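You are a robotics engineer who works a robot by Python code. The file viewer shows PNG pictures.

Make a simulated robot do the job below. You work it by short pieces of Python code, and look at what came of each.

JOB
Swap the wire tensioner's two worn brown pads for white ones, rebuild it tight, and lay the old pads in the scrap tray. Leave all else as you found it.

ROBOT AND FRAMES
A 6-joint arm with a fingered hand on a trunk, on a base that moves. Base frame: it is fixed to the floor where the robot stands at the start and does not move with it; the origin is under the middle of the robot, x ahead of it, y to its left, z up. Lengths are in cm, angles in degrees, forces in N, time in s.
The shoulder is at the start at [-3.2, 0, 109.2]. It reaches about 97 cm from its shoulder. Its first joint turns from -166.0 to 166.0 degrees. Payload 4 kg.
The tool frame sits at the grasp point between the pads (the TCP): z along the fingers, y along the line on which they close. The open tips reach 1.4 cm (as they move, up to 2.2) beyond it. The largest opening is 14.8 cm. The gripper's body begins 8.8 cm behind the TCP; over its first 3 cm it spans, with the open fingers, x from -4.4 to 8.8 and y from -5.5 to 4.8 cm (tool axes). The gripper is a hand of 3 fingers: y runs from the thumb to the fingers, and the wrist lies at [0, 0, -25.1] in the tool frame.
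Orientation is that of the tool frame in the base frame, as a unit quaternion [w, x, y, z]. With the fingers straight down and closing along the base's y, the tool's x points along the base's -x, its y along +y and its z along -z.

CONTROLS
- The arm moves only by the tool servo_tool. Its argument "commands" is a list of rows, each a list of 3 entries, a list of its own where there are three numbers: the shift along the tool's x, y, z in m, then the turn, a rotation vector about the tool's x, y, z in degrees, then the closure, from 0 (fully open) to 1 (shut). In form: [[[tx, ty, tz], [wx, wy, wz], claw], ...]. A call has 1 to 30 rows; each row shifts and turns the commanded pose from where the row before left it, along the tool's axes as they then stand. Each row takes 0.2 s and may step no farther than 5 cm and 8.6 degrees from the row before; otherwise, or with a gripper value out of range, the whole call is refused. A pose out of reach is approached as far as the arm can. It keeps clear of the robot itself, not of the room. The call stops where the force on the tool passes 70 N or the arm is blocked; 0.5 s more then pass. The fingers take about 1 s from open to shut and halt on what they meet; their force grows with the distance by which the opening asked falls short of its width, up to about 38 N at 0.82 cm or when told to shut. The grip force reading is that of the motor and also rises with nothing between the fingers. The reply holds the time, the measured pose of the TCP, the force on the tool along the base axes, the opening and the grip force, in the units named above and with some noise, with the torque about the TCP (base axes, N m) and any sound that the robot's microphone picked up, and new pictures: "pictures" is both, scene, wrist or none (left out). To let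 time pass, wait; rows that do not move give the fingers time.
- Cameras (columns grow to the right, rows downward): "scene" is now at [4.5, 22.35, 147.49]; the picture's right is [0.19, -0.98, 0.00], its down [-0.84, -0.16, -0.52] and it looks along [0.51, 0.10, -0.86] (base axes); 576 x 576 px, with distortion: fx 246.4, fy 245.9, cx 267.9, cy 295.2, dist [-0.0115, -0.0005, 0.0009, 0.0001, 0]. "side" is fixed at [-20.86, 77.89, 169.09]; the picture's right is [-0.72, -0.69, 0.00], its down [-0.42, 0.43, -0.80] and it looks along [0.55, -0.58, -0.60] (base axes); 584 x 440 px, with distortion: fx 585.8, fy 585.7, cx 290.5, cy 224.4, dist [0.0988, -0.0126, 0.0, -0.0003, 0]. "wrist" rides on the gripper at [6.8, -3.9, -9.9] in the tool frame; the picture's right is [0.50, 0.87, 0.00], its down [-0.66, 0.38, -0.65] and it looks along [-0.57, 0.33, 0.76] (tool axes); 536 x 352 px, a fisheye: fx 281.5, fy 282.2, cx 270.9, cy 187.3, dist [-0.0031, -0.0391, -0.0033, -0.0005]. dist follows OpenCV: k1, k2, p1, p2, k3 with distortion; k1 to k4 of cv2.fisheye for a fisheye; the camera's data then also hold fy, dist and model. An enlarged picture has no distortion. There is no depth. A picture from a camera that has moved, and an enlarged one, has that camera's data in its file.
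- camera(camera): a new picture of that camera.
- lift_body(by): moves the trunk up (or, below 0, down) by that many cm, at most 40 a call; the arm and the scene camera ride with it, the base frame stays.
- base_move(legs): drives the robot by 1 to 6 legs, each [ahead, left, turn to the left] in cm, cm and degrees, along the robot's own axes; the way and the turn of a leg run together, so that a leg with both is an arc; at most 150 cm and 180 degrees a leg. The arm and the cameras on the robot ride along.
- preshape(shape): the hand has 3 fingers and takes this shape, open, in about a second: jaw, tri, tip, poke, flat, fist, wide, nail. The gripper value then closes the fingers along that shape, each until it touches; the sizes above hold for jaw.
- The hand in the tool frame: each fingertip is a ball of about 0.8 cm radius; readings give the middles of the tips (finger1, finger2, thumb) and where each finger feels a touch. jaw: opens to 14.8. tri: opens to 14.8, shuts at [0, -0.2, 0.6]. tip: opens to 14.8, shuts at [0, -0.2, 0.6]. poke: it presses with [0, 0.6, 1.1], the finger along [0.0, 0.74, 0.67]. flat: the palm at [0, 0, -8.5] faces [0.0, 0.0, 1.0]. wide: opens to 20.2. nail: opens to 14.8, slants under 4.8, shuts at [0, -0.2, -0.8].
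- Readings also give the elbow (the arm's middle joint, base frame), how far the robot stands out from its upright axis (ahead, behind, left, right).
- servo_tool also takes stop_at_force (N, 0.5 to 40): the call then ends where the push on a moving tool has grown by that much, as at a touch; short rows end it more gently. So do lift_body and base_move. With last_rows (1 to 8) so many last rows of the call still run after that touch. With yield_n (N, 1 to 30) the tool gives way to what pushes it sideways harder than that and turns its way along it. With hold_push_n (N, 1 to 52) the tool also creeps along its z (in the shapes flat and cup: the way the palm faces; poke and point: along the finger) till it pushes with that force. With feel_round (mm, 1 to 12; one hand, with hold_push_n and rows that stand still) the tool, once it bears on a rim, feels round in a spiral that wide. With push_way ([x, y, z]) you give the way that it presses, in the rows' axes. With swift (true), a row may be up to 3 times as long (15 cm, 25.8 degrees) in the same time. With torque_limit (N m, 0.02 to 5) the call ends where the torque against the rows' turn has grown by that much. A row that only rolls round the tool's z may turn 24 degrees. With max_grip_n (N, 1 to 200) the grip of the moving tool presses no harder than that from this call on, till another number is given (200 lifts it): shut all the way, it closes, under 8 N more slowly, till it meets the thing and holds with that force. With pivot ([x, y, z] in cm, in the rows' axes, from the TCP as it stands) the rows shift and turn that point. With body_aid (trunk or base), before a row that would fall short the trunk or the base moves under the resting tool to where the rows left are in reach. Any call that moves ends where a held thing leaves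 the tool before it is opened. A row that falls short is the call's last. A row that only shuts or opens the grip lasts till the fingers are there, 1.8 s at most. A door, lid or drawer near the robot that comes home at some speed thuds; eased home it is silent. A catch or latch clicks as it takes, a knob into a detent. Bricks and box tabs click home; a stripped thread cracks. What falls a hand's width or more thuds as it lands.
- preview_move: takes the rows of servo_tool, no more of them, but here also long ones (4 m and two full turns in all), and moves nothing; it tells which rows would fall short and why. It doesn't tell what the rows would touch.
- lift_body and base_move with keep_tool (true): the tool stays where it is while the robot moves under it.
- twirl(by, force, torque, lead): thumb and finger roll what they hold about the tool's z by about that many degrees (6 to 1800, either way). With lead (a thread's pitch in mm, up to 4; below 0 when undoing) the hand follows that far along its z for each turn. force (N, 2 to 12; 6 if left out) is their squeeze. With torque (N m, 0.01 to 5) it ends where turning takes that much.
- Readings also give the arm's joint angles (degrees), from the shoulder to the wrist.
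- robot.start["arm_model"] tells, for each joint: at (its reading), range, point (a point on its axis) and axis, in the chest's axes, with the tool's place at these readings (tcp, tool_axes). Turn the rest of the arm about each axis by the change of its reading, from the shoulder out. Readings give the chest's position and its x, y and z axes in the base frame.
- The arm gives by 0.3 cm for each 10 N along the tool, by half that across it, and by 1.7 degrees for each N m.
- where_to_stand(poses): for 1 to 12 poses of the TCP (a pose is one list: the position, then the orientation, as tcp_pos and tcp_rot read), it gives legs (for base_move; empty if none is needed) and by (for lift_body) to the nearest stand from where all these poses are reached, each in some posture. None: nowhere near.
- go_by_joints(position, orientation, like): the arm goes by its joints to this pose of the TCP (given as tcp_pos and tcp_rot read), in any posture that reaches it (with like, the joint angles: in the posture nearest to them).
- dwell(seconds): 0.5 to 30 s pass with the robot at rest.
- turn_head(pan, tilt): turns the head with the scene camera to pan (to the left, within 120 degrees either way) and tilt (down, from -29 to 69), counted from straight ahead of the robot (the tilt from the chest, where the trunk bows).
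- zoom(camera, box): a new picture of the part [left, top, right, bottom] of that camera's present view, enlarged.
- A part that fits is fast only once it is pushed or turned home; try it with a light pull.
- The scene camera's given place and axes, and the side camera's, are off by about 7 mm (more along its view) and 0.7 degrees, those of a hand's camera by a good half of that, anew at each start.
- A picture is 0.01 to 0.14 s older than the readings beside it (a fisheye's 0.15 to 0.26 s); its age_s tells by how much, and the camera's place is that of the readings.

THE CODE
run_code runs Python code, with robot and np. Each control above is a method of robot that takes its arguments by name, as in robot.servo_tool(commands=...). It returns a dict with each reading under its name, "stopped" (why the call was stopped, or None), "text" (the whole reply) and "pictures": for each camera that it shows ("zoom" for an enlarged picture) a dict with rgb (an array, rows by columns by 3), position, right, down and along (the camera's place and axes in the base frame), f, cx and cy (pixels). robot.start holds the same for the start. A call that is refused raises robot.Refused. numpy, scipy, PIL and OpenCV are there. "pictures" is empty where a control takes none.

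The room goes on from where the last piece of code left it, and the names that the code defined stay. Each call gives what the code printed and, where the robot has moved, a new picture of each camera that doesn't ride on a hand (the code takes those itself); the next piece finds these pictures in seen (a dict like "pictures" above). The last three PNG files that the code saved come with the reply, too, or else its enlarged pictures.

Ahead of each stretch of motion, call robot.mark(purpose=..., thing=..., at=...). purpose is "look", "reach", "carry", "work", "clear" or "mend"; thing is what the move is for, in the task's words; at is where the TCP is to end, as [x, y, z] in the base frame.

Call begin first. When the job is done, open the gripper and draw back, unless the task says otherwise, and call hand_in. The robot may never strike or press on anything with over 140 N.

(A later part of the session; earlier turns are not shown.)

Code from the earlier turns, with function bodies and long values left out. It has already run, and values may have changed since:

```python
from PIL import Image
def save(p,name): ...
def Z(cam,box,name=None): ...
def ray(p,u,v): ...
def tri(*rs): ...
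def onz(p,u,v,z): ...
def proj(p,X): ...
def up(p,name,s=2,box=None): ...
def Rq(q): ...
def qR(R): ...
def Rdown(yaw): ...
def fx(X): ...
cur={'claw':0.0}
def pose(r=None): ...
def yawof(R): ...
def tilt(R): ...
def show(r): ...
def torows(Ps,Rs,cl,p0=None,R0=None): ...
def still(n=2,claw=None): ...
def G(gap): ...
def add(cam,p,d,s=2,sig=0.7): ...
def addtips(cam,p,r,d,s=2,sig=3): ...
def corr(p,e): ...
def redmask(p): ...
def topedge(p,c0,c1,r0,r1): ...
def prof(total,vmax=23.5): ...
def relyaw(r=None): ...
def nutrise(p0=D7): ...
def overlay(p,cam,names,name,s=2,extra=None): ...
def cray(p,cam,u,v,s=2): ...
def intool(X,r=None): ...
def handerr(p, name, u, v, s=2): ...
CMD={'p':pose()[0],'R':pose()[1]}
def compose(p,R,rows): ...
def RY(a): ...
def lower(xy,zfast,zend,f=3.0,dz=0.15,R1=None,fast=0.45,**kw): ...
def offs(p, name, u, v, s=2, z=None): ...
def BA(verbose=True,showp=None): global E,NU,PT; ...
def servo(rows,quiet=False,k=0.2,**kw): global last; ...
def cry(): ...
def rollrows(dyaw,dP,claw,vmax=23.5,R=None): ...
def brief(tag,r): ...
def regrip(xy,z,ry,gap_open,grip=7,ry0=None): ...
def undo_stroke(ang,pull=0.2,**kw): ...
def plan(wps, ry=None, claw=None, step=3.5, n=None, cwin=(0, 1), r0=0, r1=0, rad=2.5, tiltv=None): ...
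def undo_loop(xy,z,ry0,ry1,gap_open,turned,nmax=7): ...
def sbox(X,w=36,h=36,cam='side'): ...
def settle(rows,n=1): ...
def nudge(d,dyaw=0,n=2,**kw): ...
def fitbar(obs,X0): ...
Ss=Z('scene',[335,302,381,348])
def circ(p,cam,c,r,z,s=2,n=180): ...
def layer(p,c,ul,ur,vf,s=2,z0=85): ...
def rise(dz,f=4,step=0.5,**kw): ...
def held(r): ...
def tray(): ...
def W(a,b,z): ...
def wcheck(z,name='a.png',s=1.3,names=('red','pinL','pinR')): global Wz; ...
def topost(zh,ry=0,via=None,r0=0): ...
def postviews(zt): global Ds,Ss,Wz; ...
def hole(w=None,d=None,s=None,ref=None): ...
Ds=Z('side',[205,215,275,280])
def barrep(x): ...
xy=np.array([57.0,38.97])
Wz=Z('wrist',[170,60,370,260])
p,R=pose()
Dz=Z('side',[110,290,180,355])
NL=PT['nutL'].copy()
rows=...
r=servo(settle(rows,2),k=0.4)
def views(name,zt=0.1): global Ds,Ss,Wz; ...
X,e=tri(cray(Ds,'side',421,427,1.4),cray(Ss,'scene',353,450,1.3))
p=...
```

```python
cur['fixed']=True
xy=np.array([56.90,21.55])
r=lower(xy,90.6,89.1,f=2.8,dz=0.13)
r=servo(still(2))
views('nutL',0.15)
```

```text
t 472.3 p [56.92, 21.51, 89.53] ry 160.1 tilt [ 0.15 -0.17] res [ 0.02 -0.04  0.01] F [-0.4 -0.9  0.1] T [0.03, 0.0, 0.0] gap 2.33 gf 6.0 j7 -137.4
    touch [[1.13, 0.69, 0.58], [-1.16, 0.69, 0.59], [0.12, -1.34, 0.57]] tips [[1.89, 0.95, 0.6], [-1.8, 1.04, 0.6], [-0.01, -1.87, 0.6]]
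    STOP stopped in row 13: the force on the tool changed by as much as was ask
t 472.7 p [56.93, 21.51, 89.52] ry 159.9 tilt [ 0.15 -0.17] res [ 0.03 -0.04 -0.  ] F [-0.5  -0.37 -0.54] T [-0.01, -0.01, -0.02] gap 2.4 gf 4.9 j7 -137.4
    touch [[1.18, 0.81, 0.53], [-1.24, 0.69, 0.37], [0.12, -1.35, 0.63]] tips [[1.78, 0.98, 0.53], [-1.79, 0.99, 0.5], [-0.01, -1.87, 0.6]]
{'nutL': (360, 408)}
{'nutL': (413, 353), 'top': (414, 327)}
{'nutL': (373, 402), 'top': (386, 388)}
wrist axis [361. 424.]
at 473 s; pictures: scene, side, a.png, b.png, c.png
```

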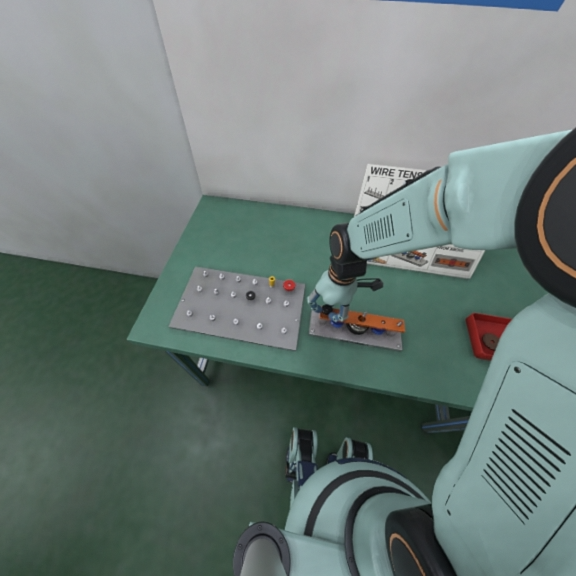

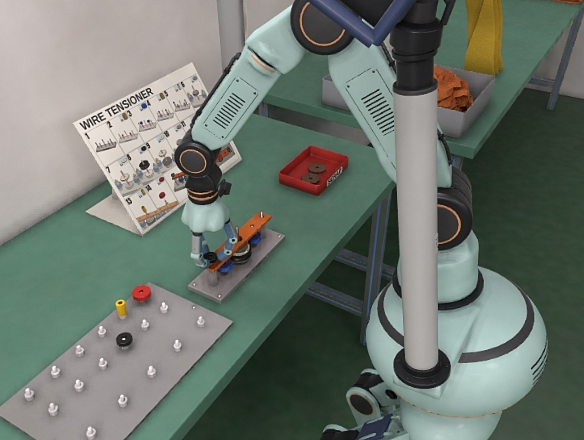

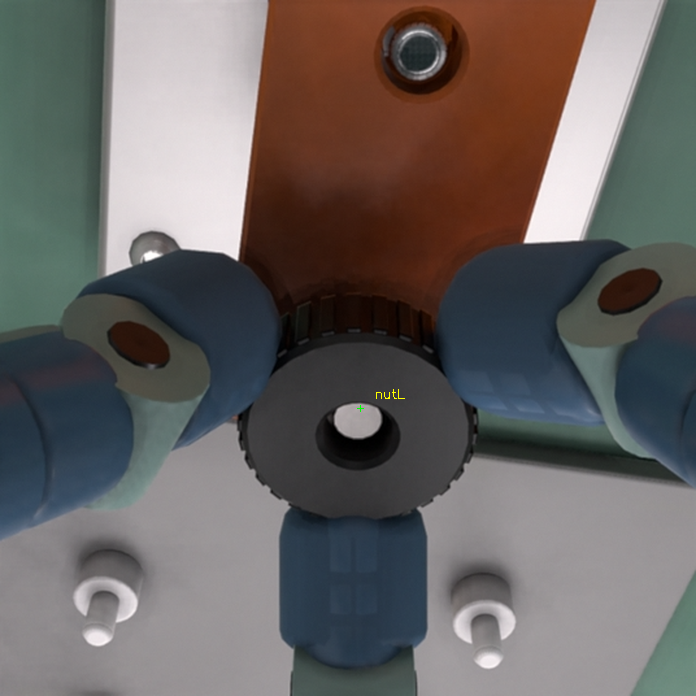

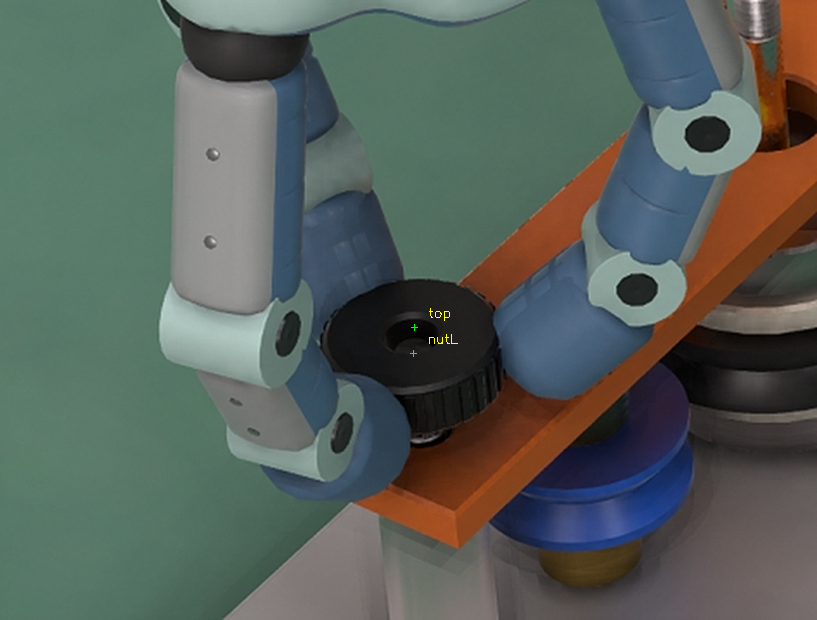

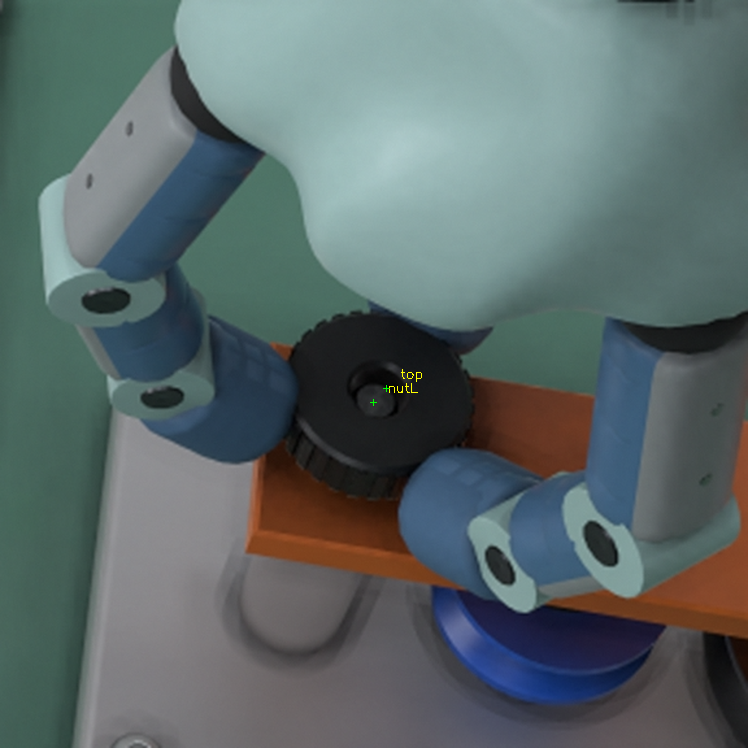

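```python
robot.mark(purpose='work',thing='left black nut',at=[56.9,21.56,88.9])
def do_stroke(ang,push=0.08,tl=0.12,vmax=23.5,**kw):
    rows=rollrows(-ang,[0,0,-0.125*ang/360],1.0,vmax)
    for i in range(2): rows[i][0][2]+=push/200
    r=servo(rows+still(2),quiet=True,torque_limit=tl,**kw); brief('turn',r); return r
r=do_stroke(300,push=0.1)
print(r['fingertips'],r.get('touch'))
views('nutL',0.15)
```

```text
turn t 476.4 p [56.96, 21.58, 89.37] res [0.06 0.03 0.05] ry -140 F [-0.4, 1.1, 1.08] T [0.03, -0.02, 0.01] gap 2.33 gf 6.6 
[[1.67, 1.0, 0.53], [-1.81, 0.84, 0.6], [-0.01, -1.87, 0.6]] [[1.16, 0.7, 0.43], [-1.35, 0.76, 0.57], [0.01, -1.41, 0.59]]
{'nutL': (349, 418)}
{'nutL': (413, 353), 'top': (410, 335)}
{'nutL': (373, 401), 'top': (381, 389)}
wrist axis [351. 430.]
at 476 s; pictures: scene, side, a.png, b.png, c.png
```

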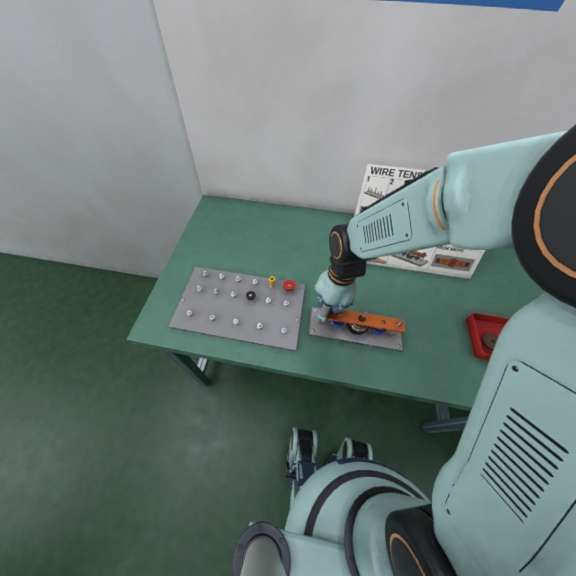

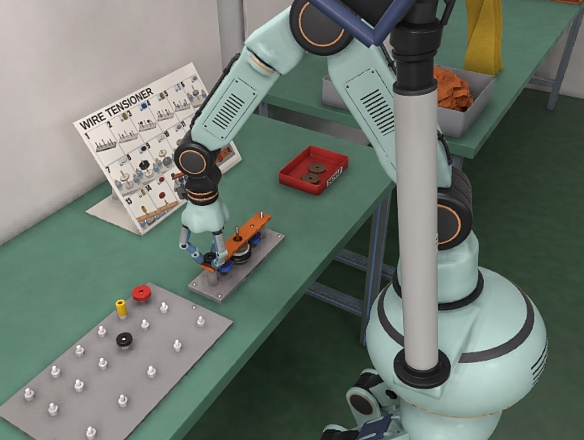

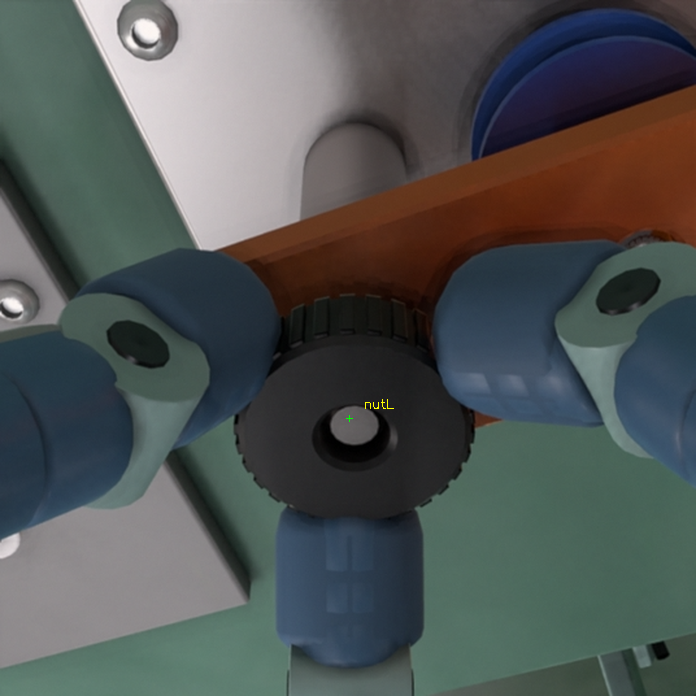

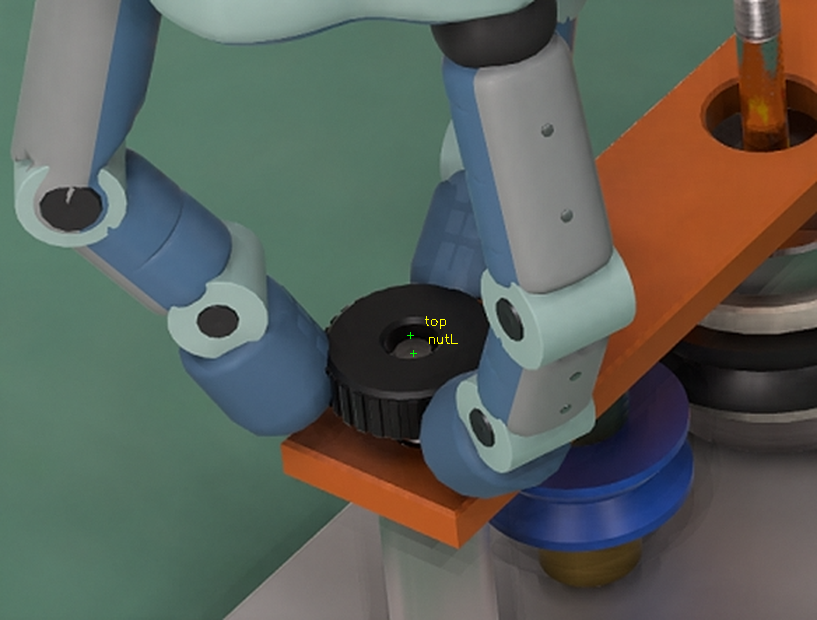

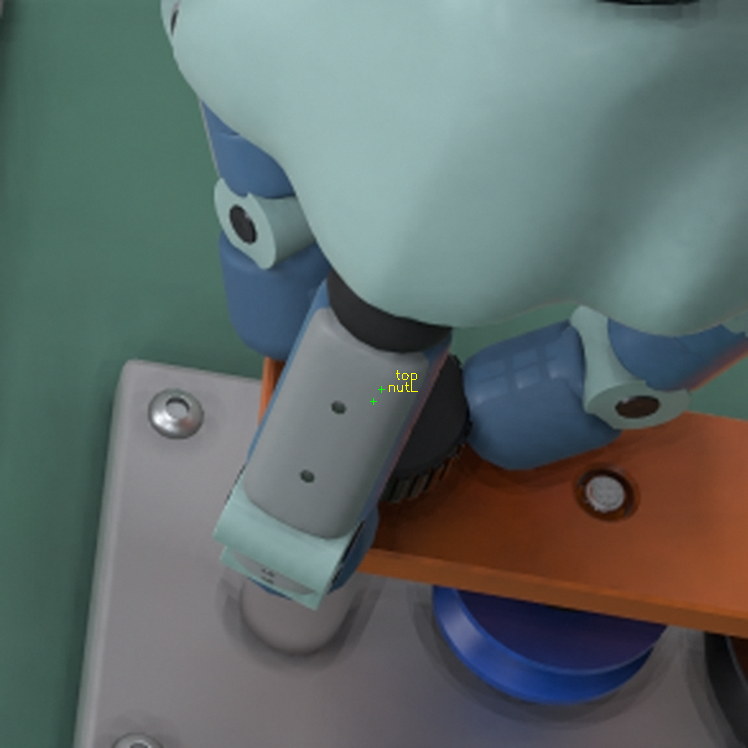

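```python
xyL=np.array([56.90,21.57]); z=89.37
pics=[]
for k in range(3):
    r=regrip(xyL,z,162,3.6)
    if not(held(r) and 2.2<r['finger_gap']<2.9): print('bad grip'); break
    r=do_stroke(302,push=0.04,tl=0.1)
    pics.append(Z('wrist',[240,140,300,200])['rgb'])
    z-=0.105
    if r['stopped']: break
Image.fromarray(np.hstack(pics)).save('a.png')
Ds=Z('side',sbox(NL+[0,0,0.8],52,48)); overlay(Ds,'side',['nutL'],'b.png',1.4)
```

```text
grip t 482.1 p [56.94, 21.55, 89.33] res [ 0.04 -0.02 -0.04] ry 162 F [-0.49, 0.9, 0.04] T [0.01, 0.01, -0.01] gap 2.61 gf 5.4 
turn t 485.8 p [56.91, 21.56, 89.16] res [ 0.01 -0.01 -0.07] ry -140 F [-0.66, 1.15, 0.62] T [0.04, 0.01, 0.01] gap 2.53 gf 5.0 
grip t 491.2 p [56.8, 21.6, 89.04] res [-0.1   0.03 -0.22] ry 162 F [-0.85, 0.28, 0.07] T [0.0, 0.01, -0.01] gap 2.77 gf 4.4 
turn t 494.8 p [56.85, 21.52, 89.05] res [-0.05 -0.05 -0.07] ry -140 F [0.39, 0.1, 1.25] T [0.05, 0.01, 0.02] gap 2.7 gf 7.1 
grip t 500.3 p [56.9, 21.46, 89.0] res [-0.   -0.11 -0.16] ry 162 F [0.07, 0.17, 0.63] T [0.0, 0.02, -0.01] gap 2.53 gf 7.3 
turn t 503.8 p [56.81, 21.63, 88.81] res [-0.09  0.06 -0.21] ry -140 F [-0.25, -0.24, 0.33] T [0.02, -0.02, 0.03] gap 2.51 gf 6.9 
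{'nutL': (413, 353)}
at 504 s; pictures: scene, side, a.png, b.png
```

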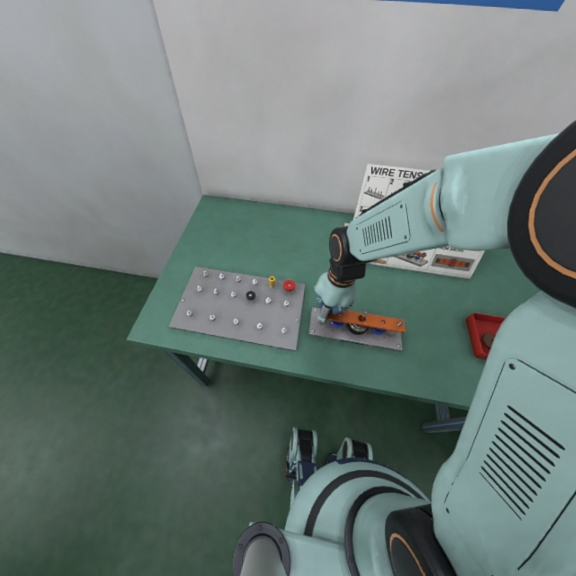

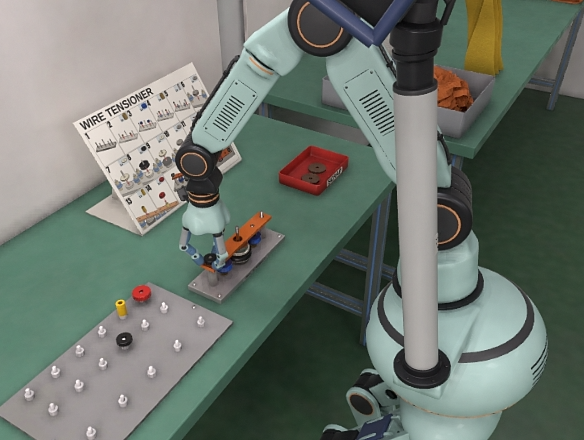

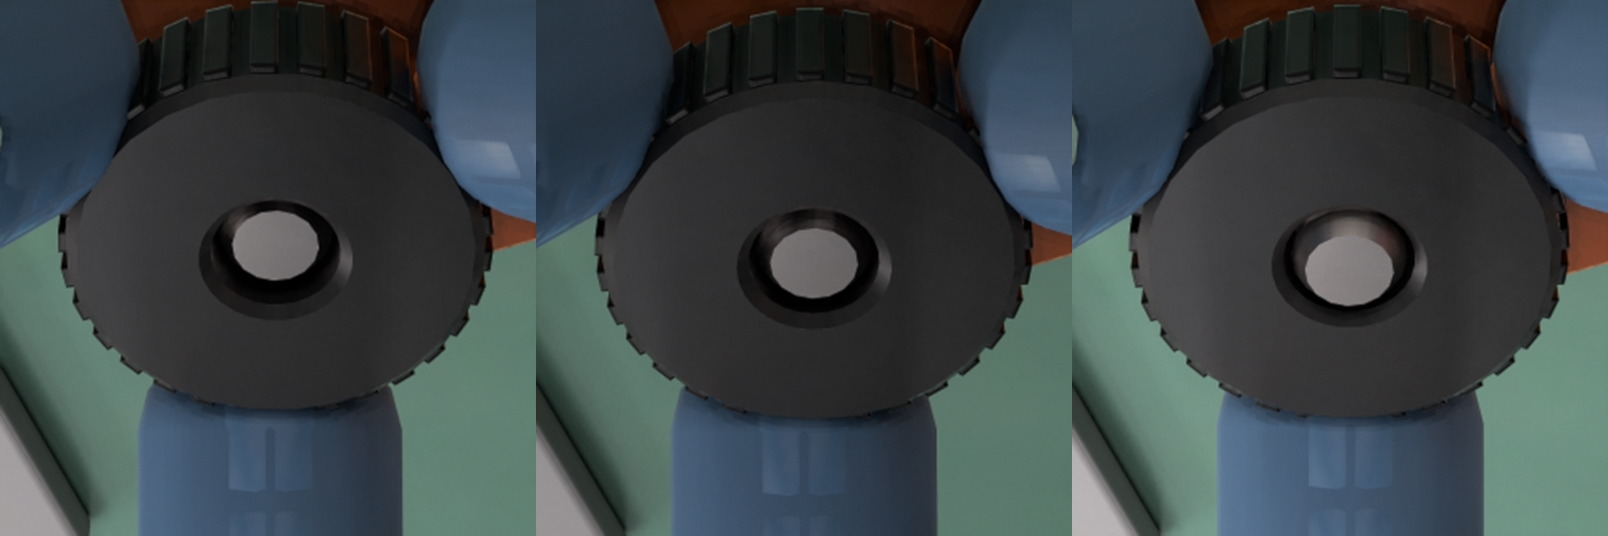

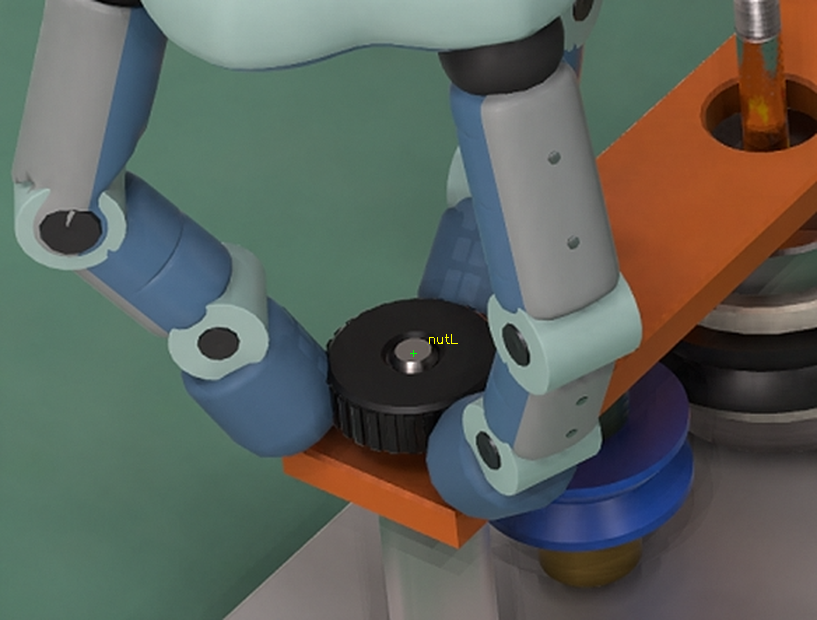

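```python
CMD['p'][2]-=0.15
r=regrip(xyL,88.97,162,3.6)
if held(r):
    r=do_stroke(300,push=0.0,tl=0.1,vmax=12)
    print(r['text'][:900])
Wz=Z('wrist',[240,140,300,200]); up(Wz,'a.png',1)
Ds=Z('side',sbox(NL+[0,0,0.8],52,48)); overlay(Ds,'side',['nutL'],'b.png',1.4)
```

```text
grip t 509.7 p [56.89, 21.72, 88.77] res [-0.01  0.15 -0.2 ] ry 162 F [-0.94, 0.18, 0.07] T [-0.01, 0.01, 0.0] gap 2.54 gf 5.7 
turn t 515.9 p [56.93, 21.55, 88.81] res [ 0.03 -0.02 -0.06] ry -137 F [0.0, 0.7, 0.0] T [0.0, -0.02, 0.08] gap 2.48 gf 7.3 stopped in row 28: the torque grew by the amount asked; the 
time: 515.9
tcp_pos: [56.93, 21.55, 88.81]
tcp_rot: [0.001, 0.956, -0.294, -0.001]
contact_force: [0.0, 0.7, 0.0]
torque: [0.0, -0.02, 0.08]
finger_gap: 2.48
grasp_force: 7.3
shape: jaw
fingertips: [[1.6, 0.8, 0.5], [-1.71, 0.92, 0.5], [-0.03, -1.86, 0.55]]
touch: [[1.16, 0.7, 0.46], [-1.28, 0.71, 0.51], [0.03, -1.37, 0.48]]
joint angles: [-18.5, 20.0, 0.0, 117.2, -5.1, 34.5, 159.3]
elbow: [38.24, 8.8, 140.24]
joints allow a turn about the tool's z of: [10.0, -330.0]
trunk travel left (down, up): [-24.5, 7.2]
robot x, y, heading: [22.6, 0.01, 12.8]
stands out: [49.0, 29.5, 34.1, 26.0]
chest position: [16.39, -1.35, 109.58]
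chest axes: [[0.9633, 0.2172, -0.158], [-0.2199, 0.9755, 0.0], [0.1541, 0.0348, 0.9874]]
head pan, tilt: [10.7, 58.8]
stopped in row 28: the torque grew by the amount asked; the commanded pose is now the measured one
{'nutL': (413, 353)}
at 516 s; pictures: scene, side, a.png, b.png
```

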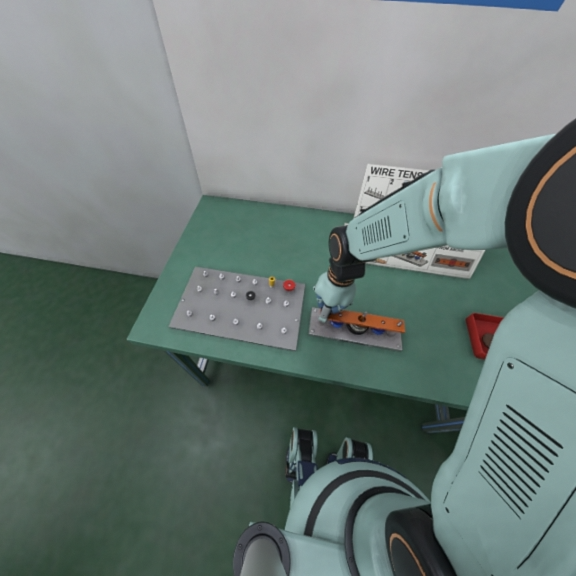

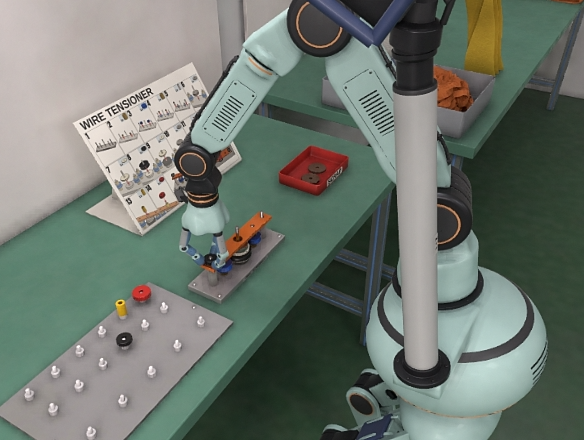

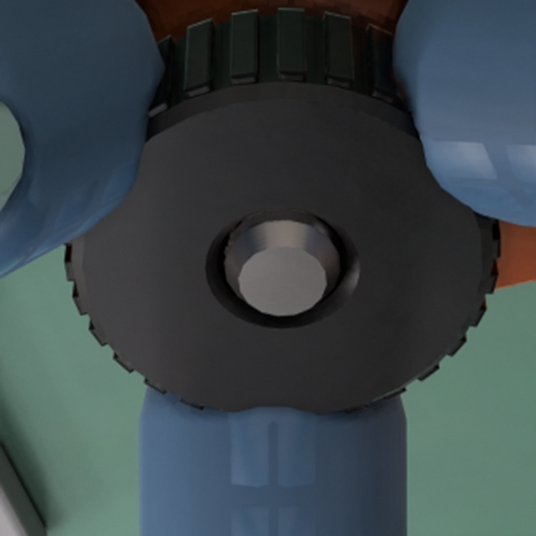

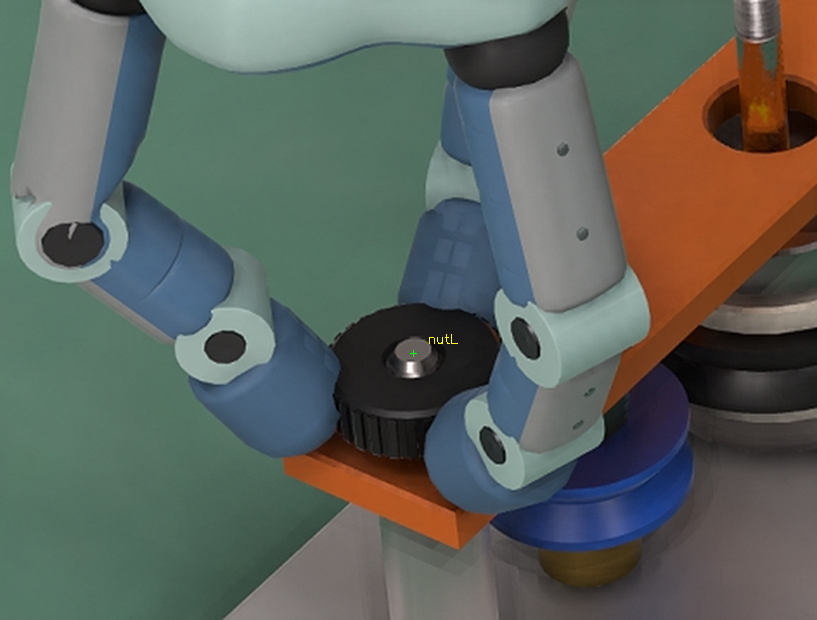

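```python
w0=Wz['rgb']; d0=Z('side',sbox(NL,22,20))['rgb']
r=servo([[[0,0,0],[0,0,2.0],1.0]]*4+still(2),quiet=True,torque_limit=0.08); brief('snug',r); print(r['fingertips'],r.get('touch'))
w1=Z('wrist',[240,140,300,200])['rgb']; d1=Z('side',sbox(NL,22,20))['rgb']
Image.fromarray(np.hstack([w0,w1])).save('a.png'); Image.fromarray(np.hstack([d0,d1])).save('b.png')
```

```text
snug t 517.6 p [56.94, 21.57, 88.8] res [ 0.04  0.   -0.07] ry -144 F [0.5, -0.9, -0.2] T [-0.01, -0.03, 0.17] gap 2.41 gf 6.7 stopped in row 5: the torque grew by the amount asked; the c
[[1.75, 0.77, 0.51], [-1.67, 1.01, 0.49], [-0.03, -1.86, 0.55]] [[1.2, 0.67, 0.56], [-1.23, 0.87, 0.54], [0.07, -1.28, 0.49]]
at 518 s; pictures: scene, side, a.png, b.png
```

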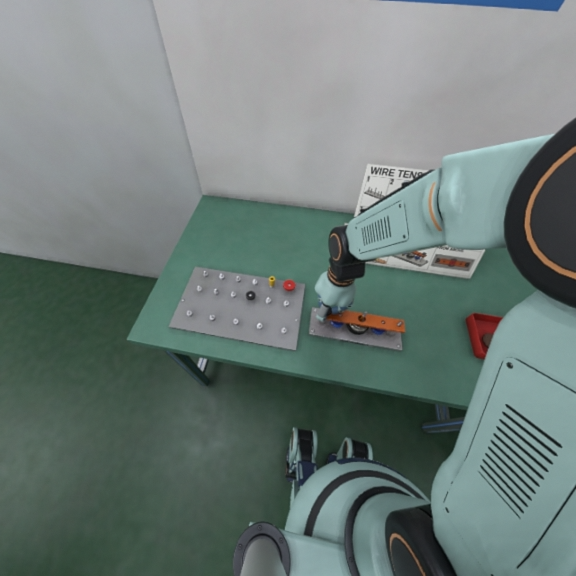

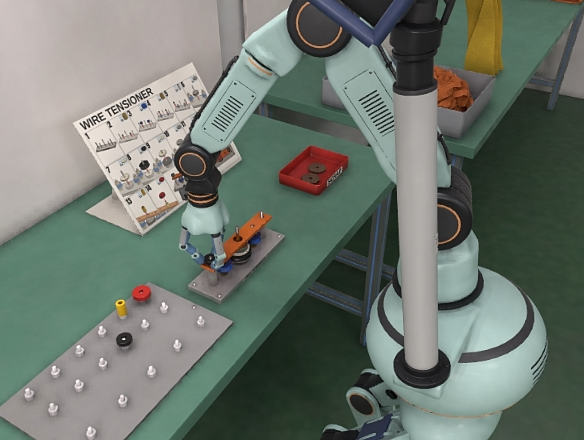

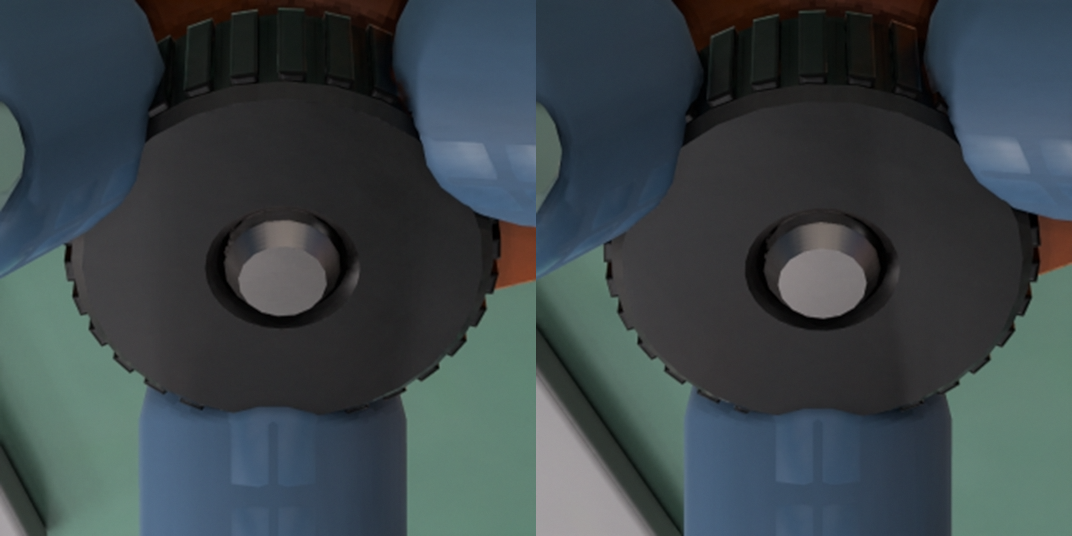

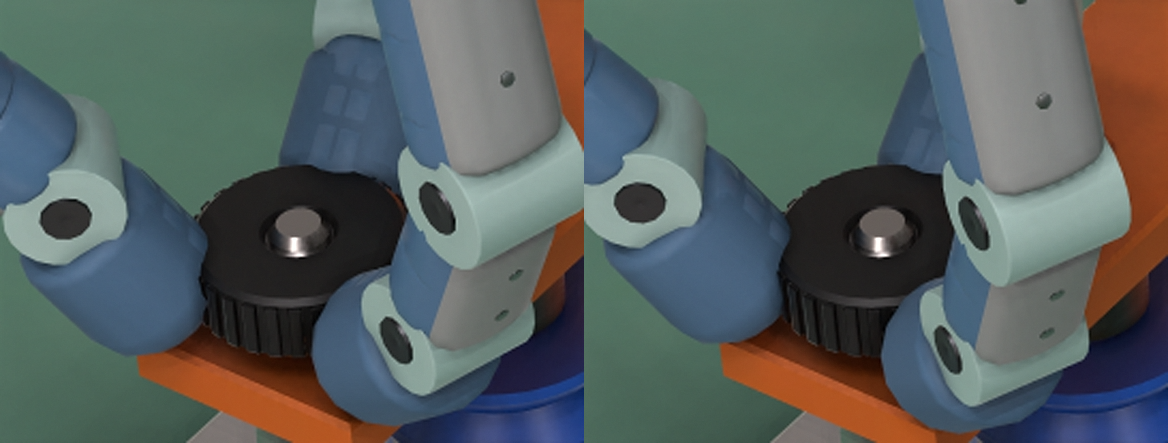

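```python
robot.mark(purpose='clear',thing='left black nut',at=[56.9,21.6,91.5])
r=servo(still(2,G(3.9)),quiet=True); print('touch' in r, r['finger_gap'], r['contact_force'])
cur['fixed']=False
p=CMD['p'].copy(); B=np.array([55.81,44.45])
robot.mark(purpose='reach',thing='right black nut',at=[B[0],B[1],83.45])
rows=plan([[p[0],p[1],92.2],[B[0]+0.3,B[1]-7,91.0],[B[0],B[1],88.5],[B[0],B[1],85.6]],ry=0,step=3.0,rad=1.8,r0=2,r1=1)
print(len(rows))
r=servo(settle(rows,2),k=0.4)
Wz=Z('wrist',[170,60,370,260]); overlay(Wz,'wrist',['B2','B3','A2'],'a.png',1.3)
p,R=pose(); print((proj(corr(Wz,E['wrist']),p+R.apply([0,0,p[2]-83.3]))*1.3).round())
Dz=Z('side',[90,305,160,370]); overlay(Dz,'side',['B2','B3','A2','A1'],'b.png',1.5)
Db=Z('side',[190,200,285,295]); overlay(Db,'side',['red','nutL','nutR','pinL','pinR','barBL','barFL','barFR'],'c.png',1.6)
```

```text
False 3.99 [0.5, -0.7, -0.8]
22
t 523.6 p [55.87, 44.49, 85.41] ry 0.1 tilt [-0.2  -0.43] res [ 0.06  0.04 -0.19] F [-0.1   0.3   0.24] T [0.0, -0.04, 0.0] gap 4.04 gf 0.0 j7 43.7
{'B2': (222, 500), 'B3': (352, 308), 'A2': (450, 591)}
[356. 316.]
{'B2': (630, 163), 'B3': (424, 350), 'A2': (404, 48)}
{'red': (461, 197), 'nutL': (265, 427), 'nutR': (645, 83), 'pinL': (354, 393), 'pinR': (575, 191), 'barBL': (189, 480), 'barFL': (289, 524), 'barFR': (720, 120)}
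at 524 s; pictures: scene, side, a.png, b.png, c.png
```

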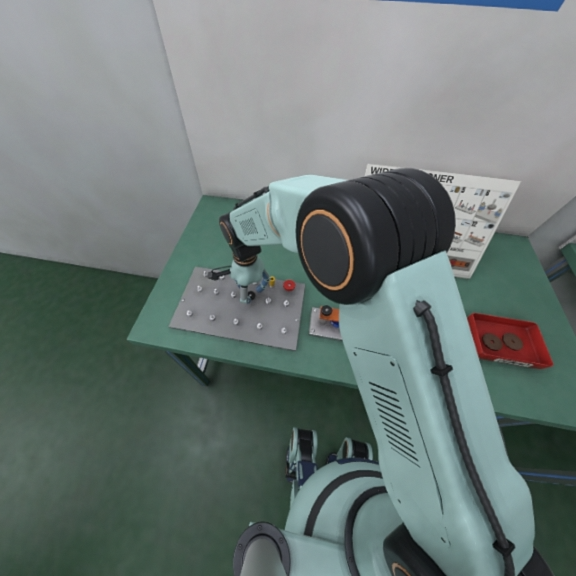

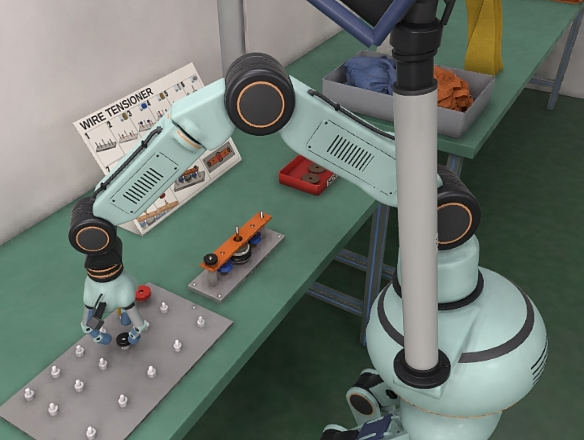

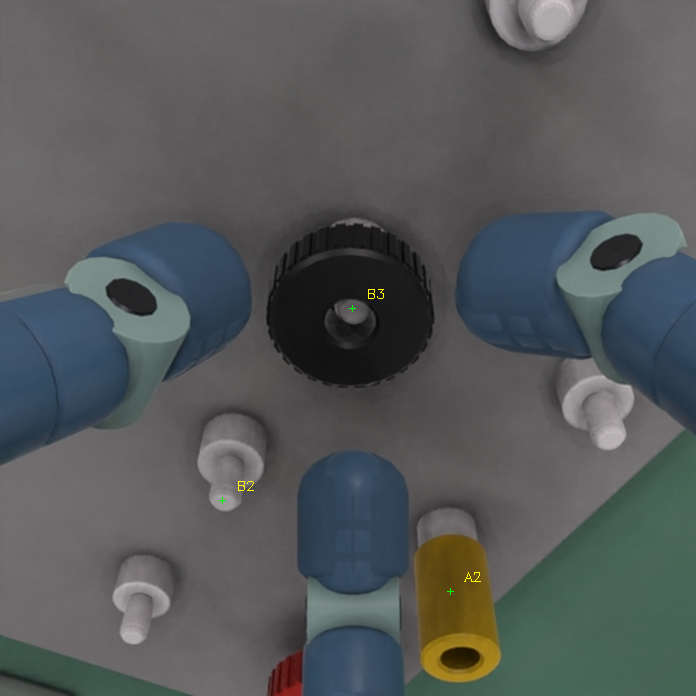

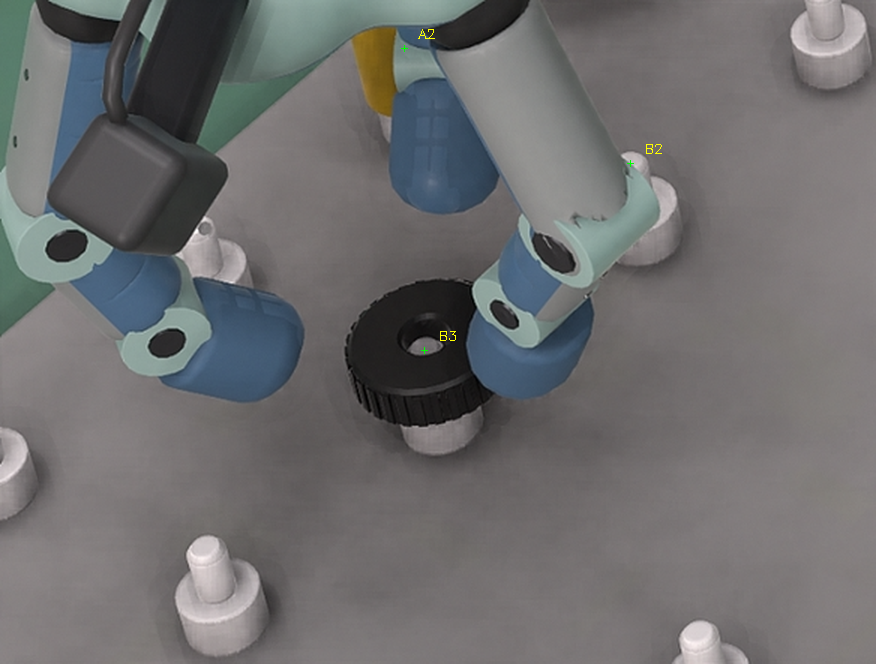

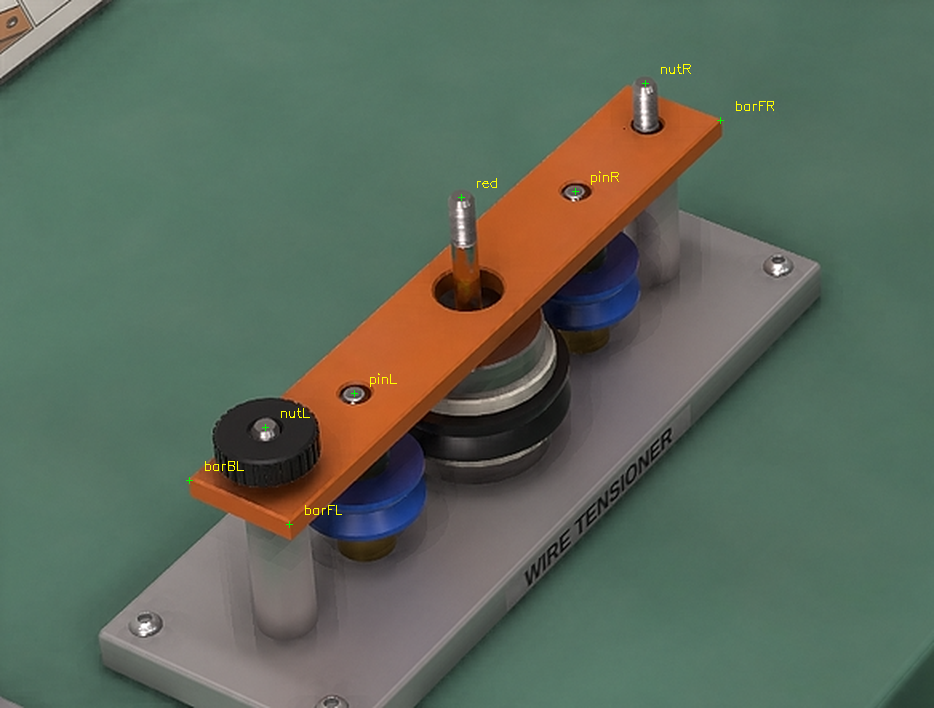

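```python
X,e=tri(cray(Wz,'wrist',350,323,1.3),cray(Dz,'side',424,334,1.5)); print(X.round(2),e,intool(X))
for z in (83.3,83.4):
    o,d=cray(Dz,'side',424,334,1.5); print(z,offs(Wz,'B3',350,323,1.3,z),(o+d*(z-o[2])/d[2]).round(2))
print(CMD['p'])
CMD['p'][2]-=0.06
xy=np.array([55.83,44.42])
r=lower(xy,84.0,83.5,f=3.0,dz=0.27,fast=0.55,quiet=True); brief('down',r)
if not r['stopped']:
    r=servo(still(3,1.0),max_grip_n=7); cur['fixed']=True
    if held(r) and 2.3<r['finger_gap']<3.0:
        robot.mark(purpose='carry',thing='right black nut',at=[61.1,2.68,89.5])
        r=rise(1.8,f=4)
Wz=Z('wrist',[190,70,350,230]); up(Wz,'a.png',1.3)
Dz=Z('side',[90,305,160,370]); up(Dz,'b.png',1.5)
```

```text
[55.85 44.34 83.37] [0.006609824617470362, 0.006609824617466843] [-0.13 -0.04  2.04]
83.3 [ 0.023 -0.176] [55.91 44.32 83.3 ]
83.4 [-0.02  -0.129] [55.82 44.36 83.4 ]
[55.834 44.466 85.524]
down t 525.1 p [55.75, 44.39, 83.49] res [-0.08 -0.03 -0.01] ry 0 F [-0.7, 0.7, 0.2] T [-0.01, 0.0, -0.02] gap 4.04 gf 0.1 
t 526.8 p [55.75, 44.39, 83.5] ry 0.1 tilt [0.05 0.25] res [-0.06 -0.02  0.  ] F [ 0.02 -0.1   0.04] T [-0.01, -0.02, -0.03] gap 2.51 gf 4.6 j7 43.7
    touch [[1.15, 0.6, 0.48], [-1.43, 0.7, 0.55], [-0.16, -1.48, 0.58]] tips [[1.61, 0.91, 0.53], [-1.74, 1.12, 0.6], [0.02, -1.96, 0.6]]
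t 528.2 p [55.85, 44.48, 85.31] ry 0.1 tilt [-0.04  0.32] res [0.05 0.07 0.01] F [-0.2  0.5  0.2] T [-0.04, 0.01, 0.04] gap 2.46 gf 4.8 j7 43.5
    touch [[1.08, 0.65, 0.5], [-1.43, 0.72, 0.54], [-0.1, -1.4, 0.56]] tips [[1.6, 0.94, 0.52], [-1.74, 1.12, 0.6], [0.02, -1.96, 0.6]]
at 528 s; pictures: scene, side, a.png, b.png
```

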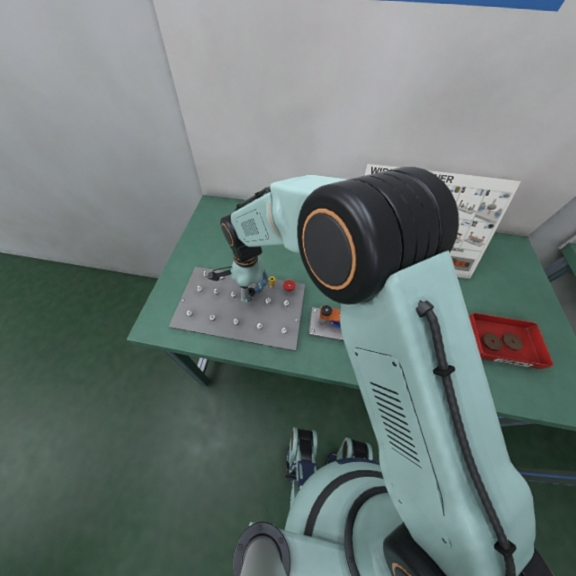

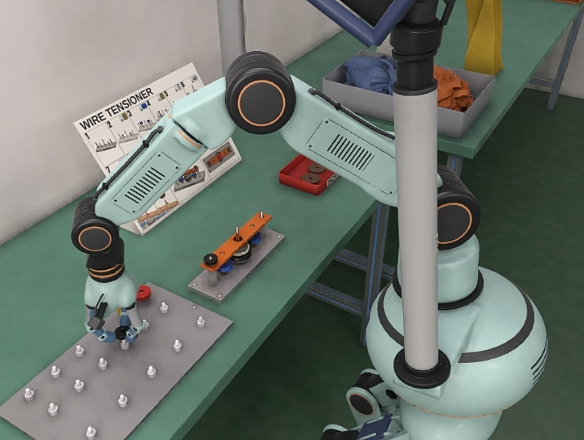

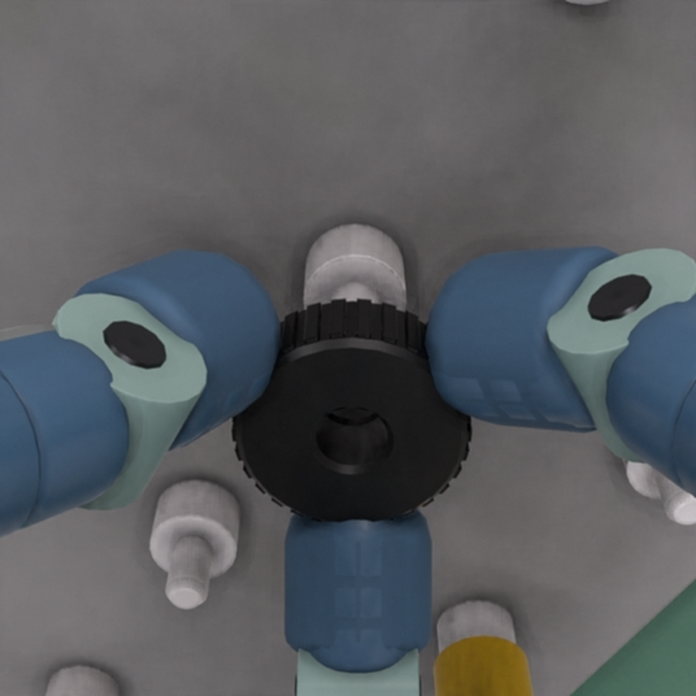

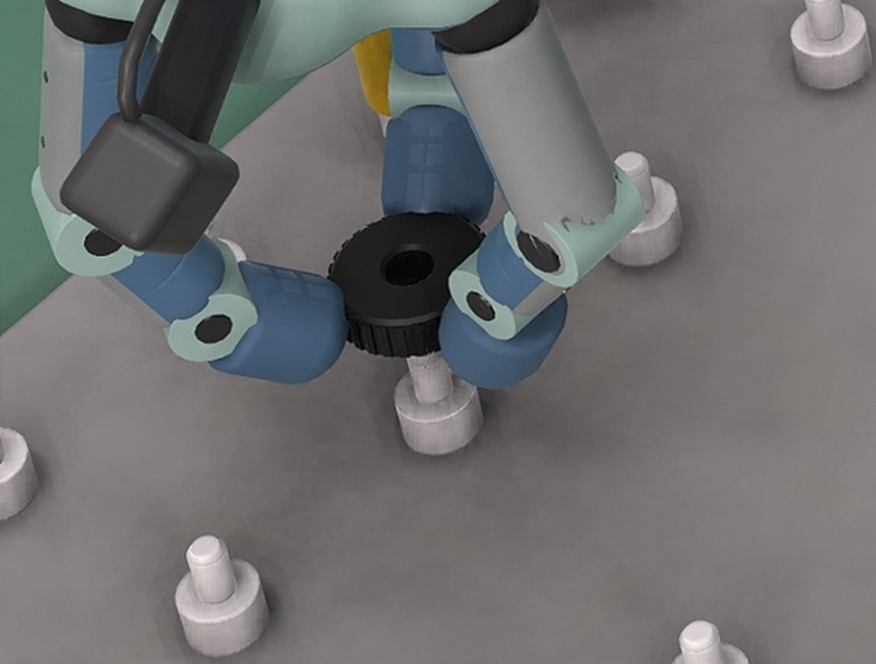

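```python
NR=PT['nutR'].copy()
p=CMD['p'].copy(); cur['fixed']=False
rows=plan([[p[0],p[1]-1.0,89.5],[57.0,26,94.0],[NR[0]-0.6,NR[1]+4.5,94.0],[NR[0],NR[1],93.2],[NR[0],NR[1],90.85]],ry=150,step=3.4,rad=2.5,r0=1,r1=2)
print(len(rows))
r=servo(settle(rows,2),k=0.4)
views('nutR',0.15)
```

```text
23
t 533.3 p [61.0, 2.63, 91.06] ry 149.9 tilt [ 0.18 -0.44] res [-0.13 -0.03  0.21] F [-0.1  -0.03 -0.71] T [0.06, -0.01, 0.04] gap 2.51 gf 6.7 j7 -159.3
    touch [[1.03, 0.75, 0.44], [-1.38, 0.83, 0.6], [-0.16, -1.28, 0.51]] tips [[1.64, 1.0, 0.54], [-1.74, 1.12, 0.6], [0.02, -1.86, 0.49]]
{'nutR': (347, 341)}
{'nutR': (416, 351), 'top': (418, 261)}
{'nutR': (348, 410), 'top': (411, 360)}
wrist axis [357. 428.]
at 533 s; pictures: scene, side, a.png, b.png, c.png
```

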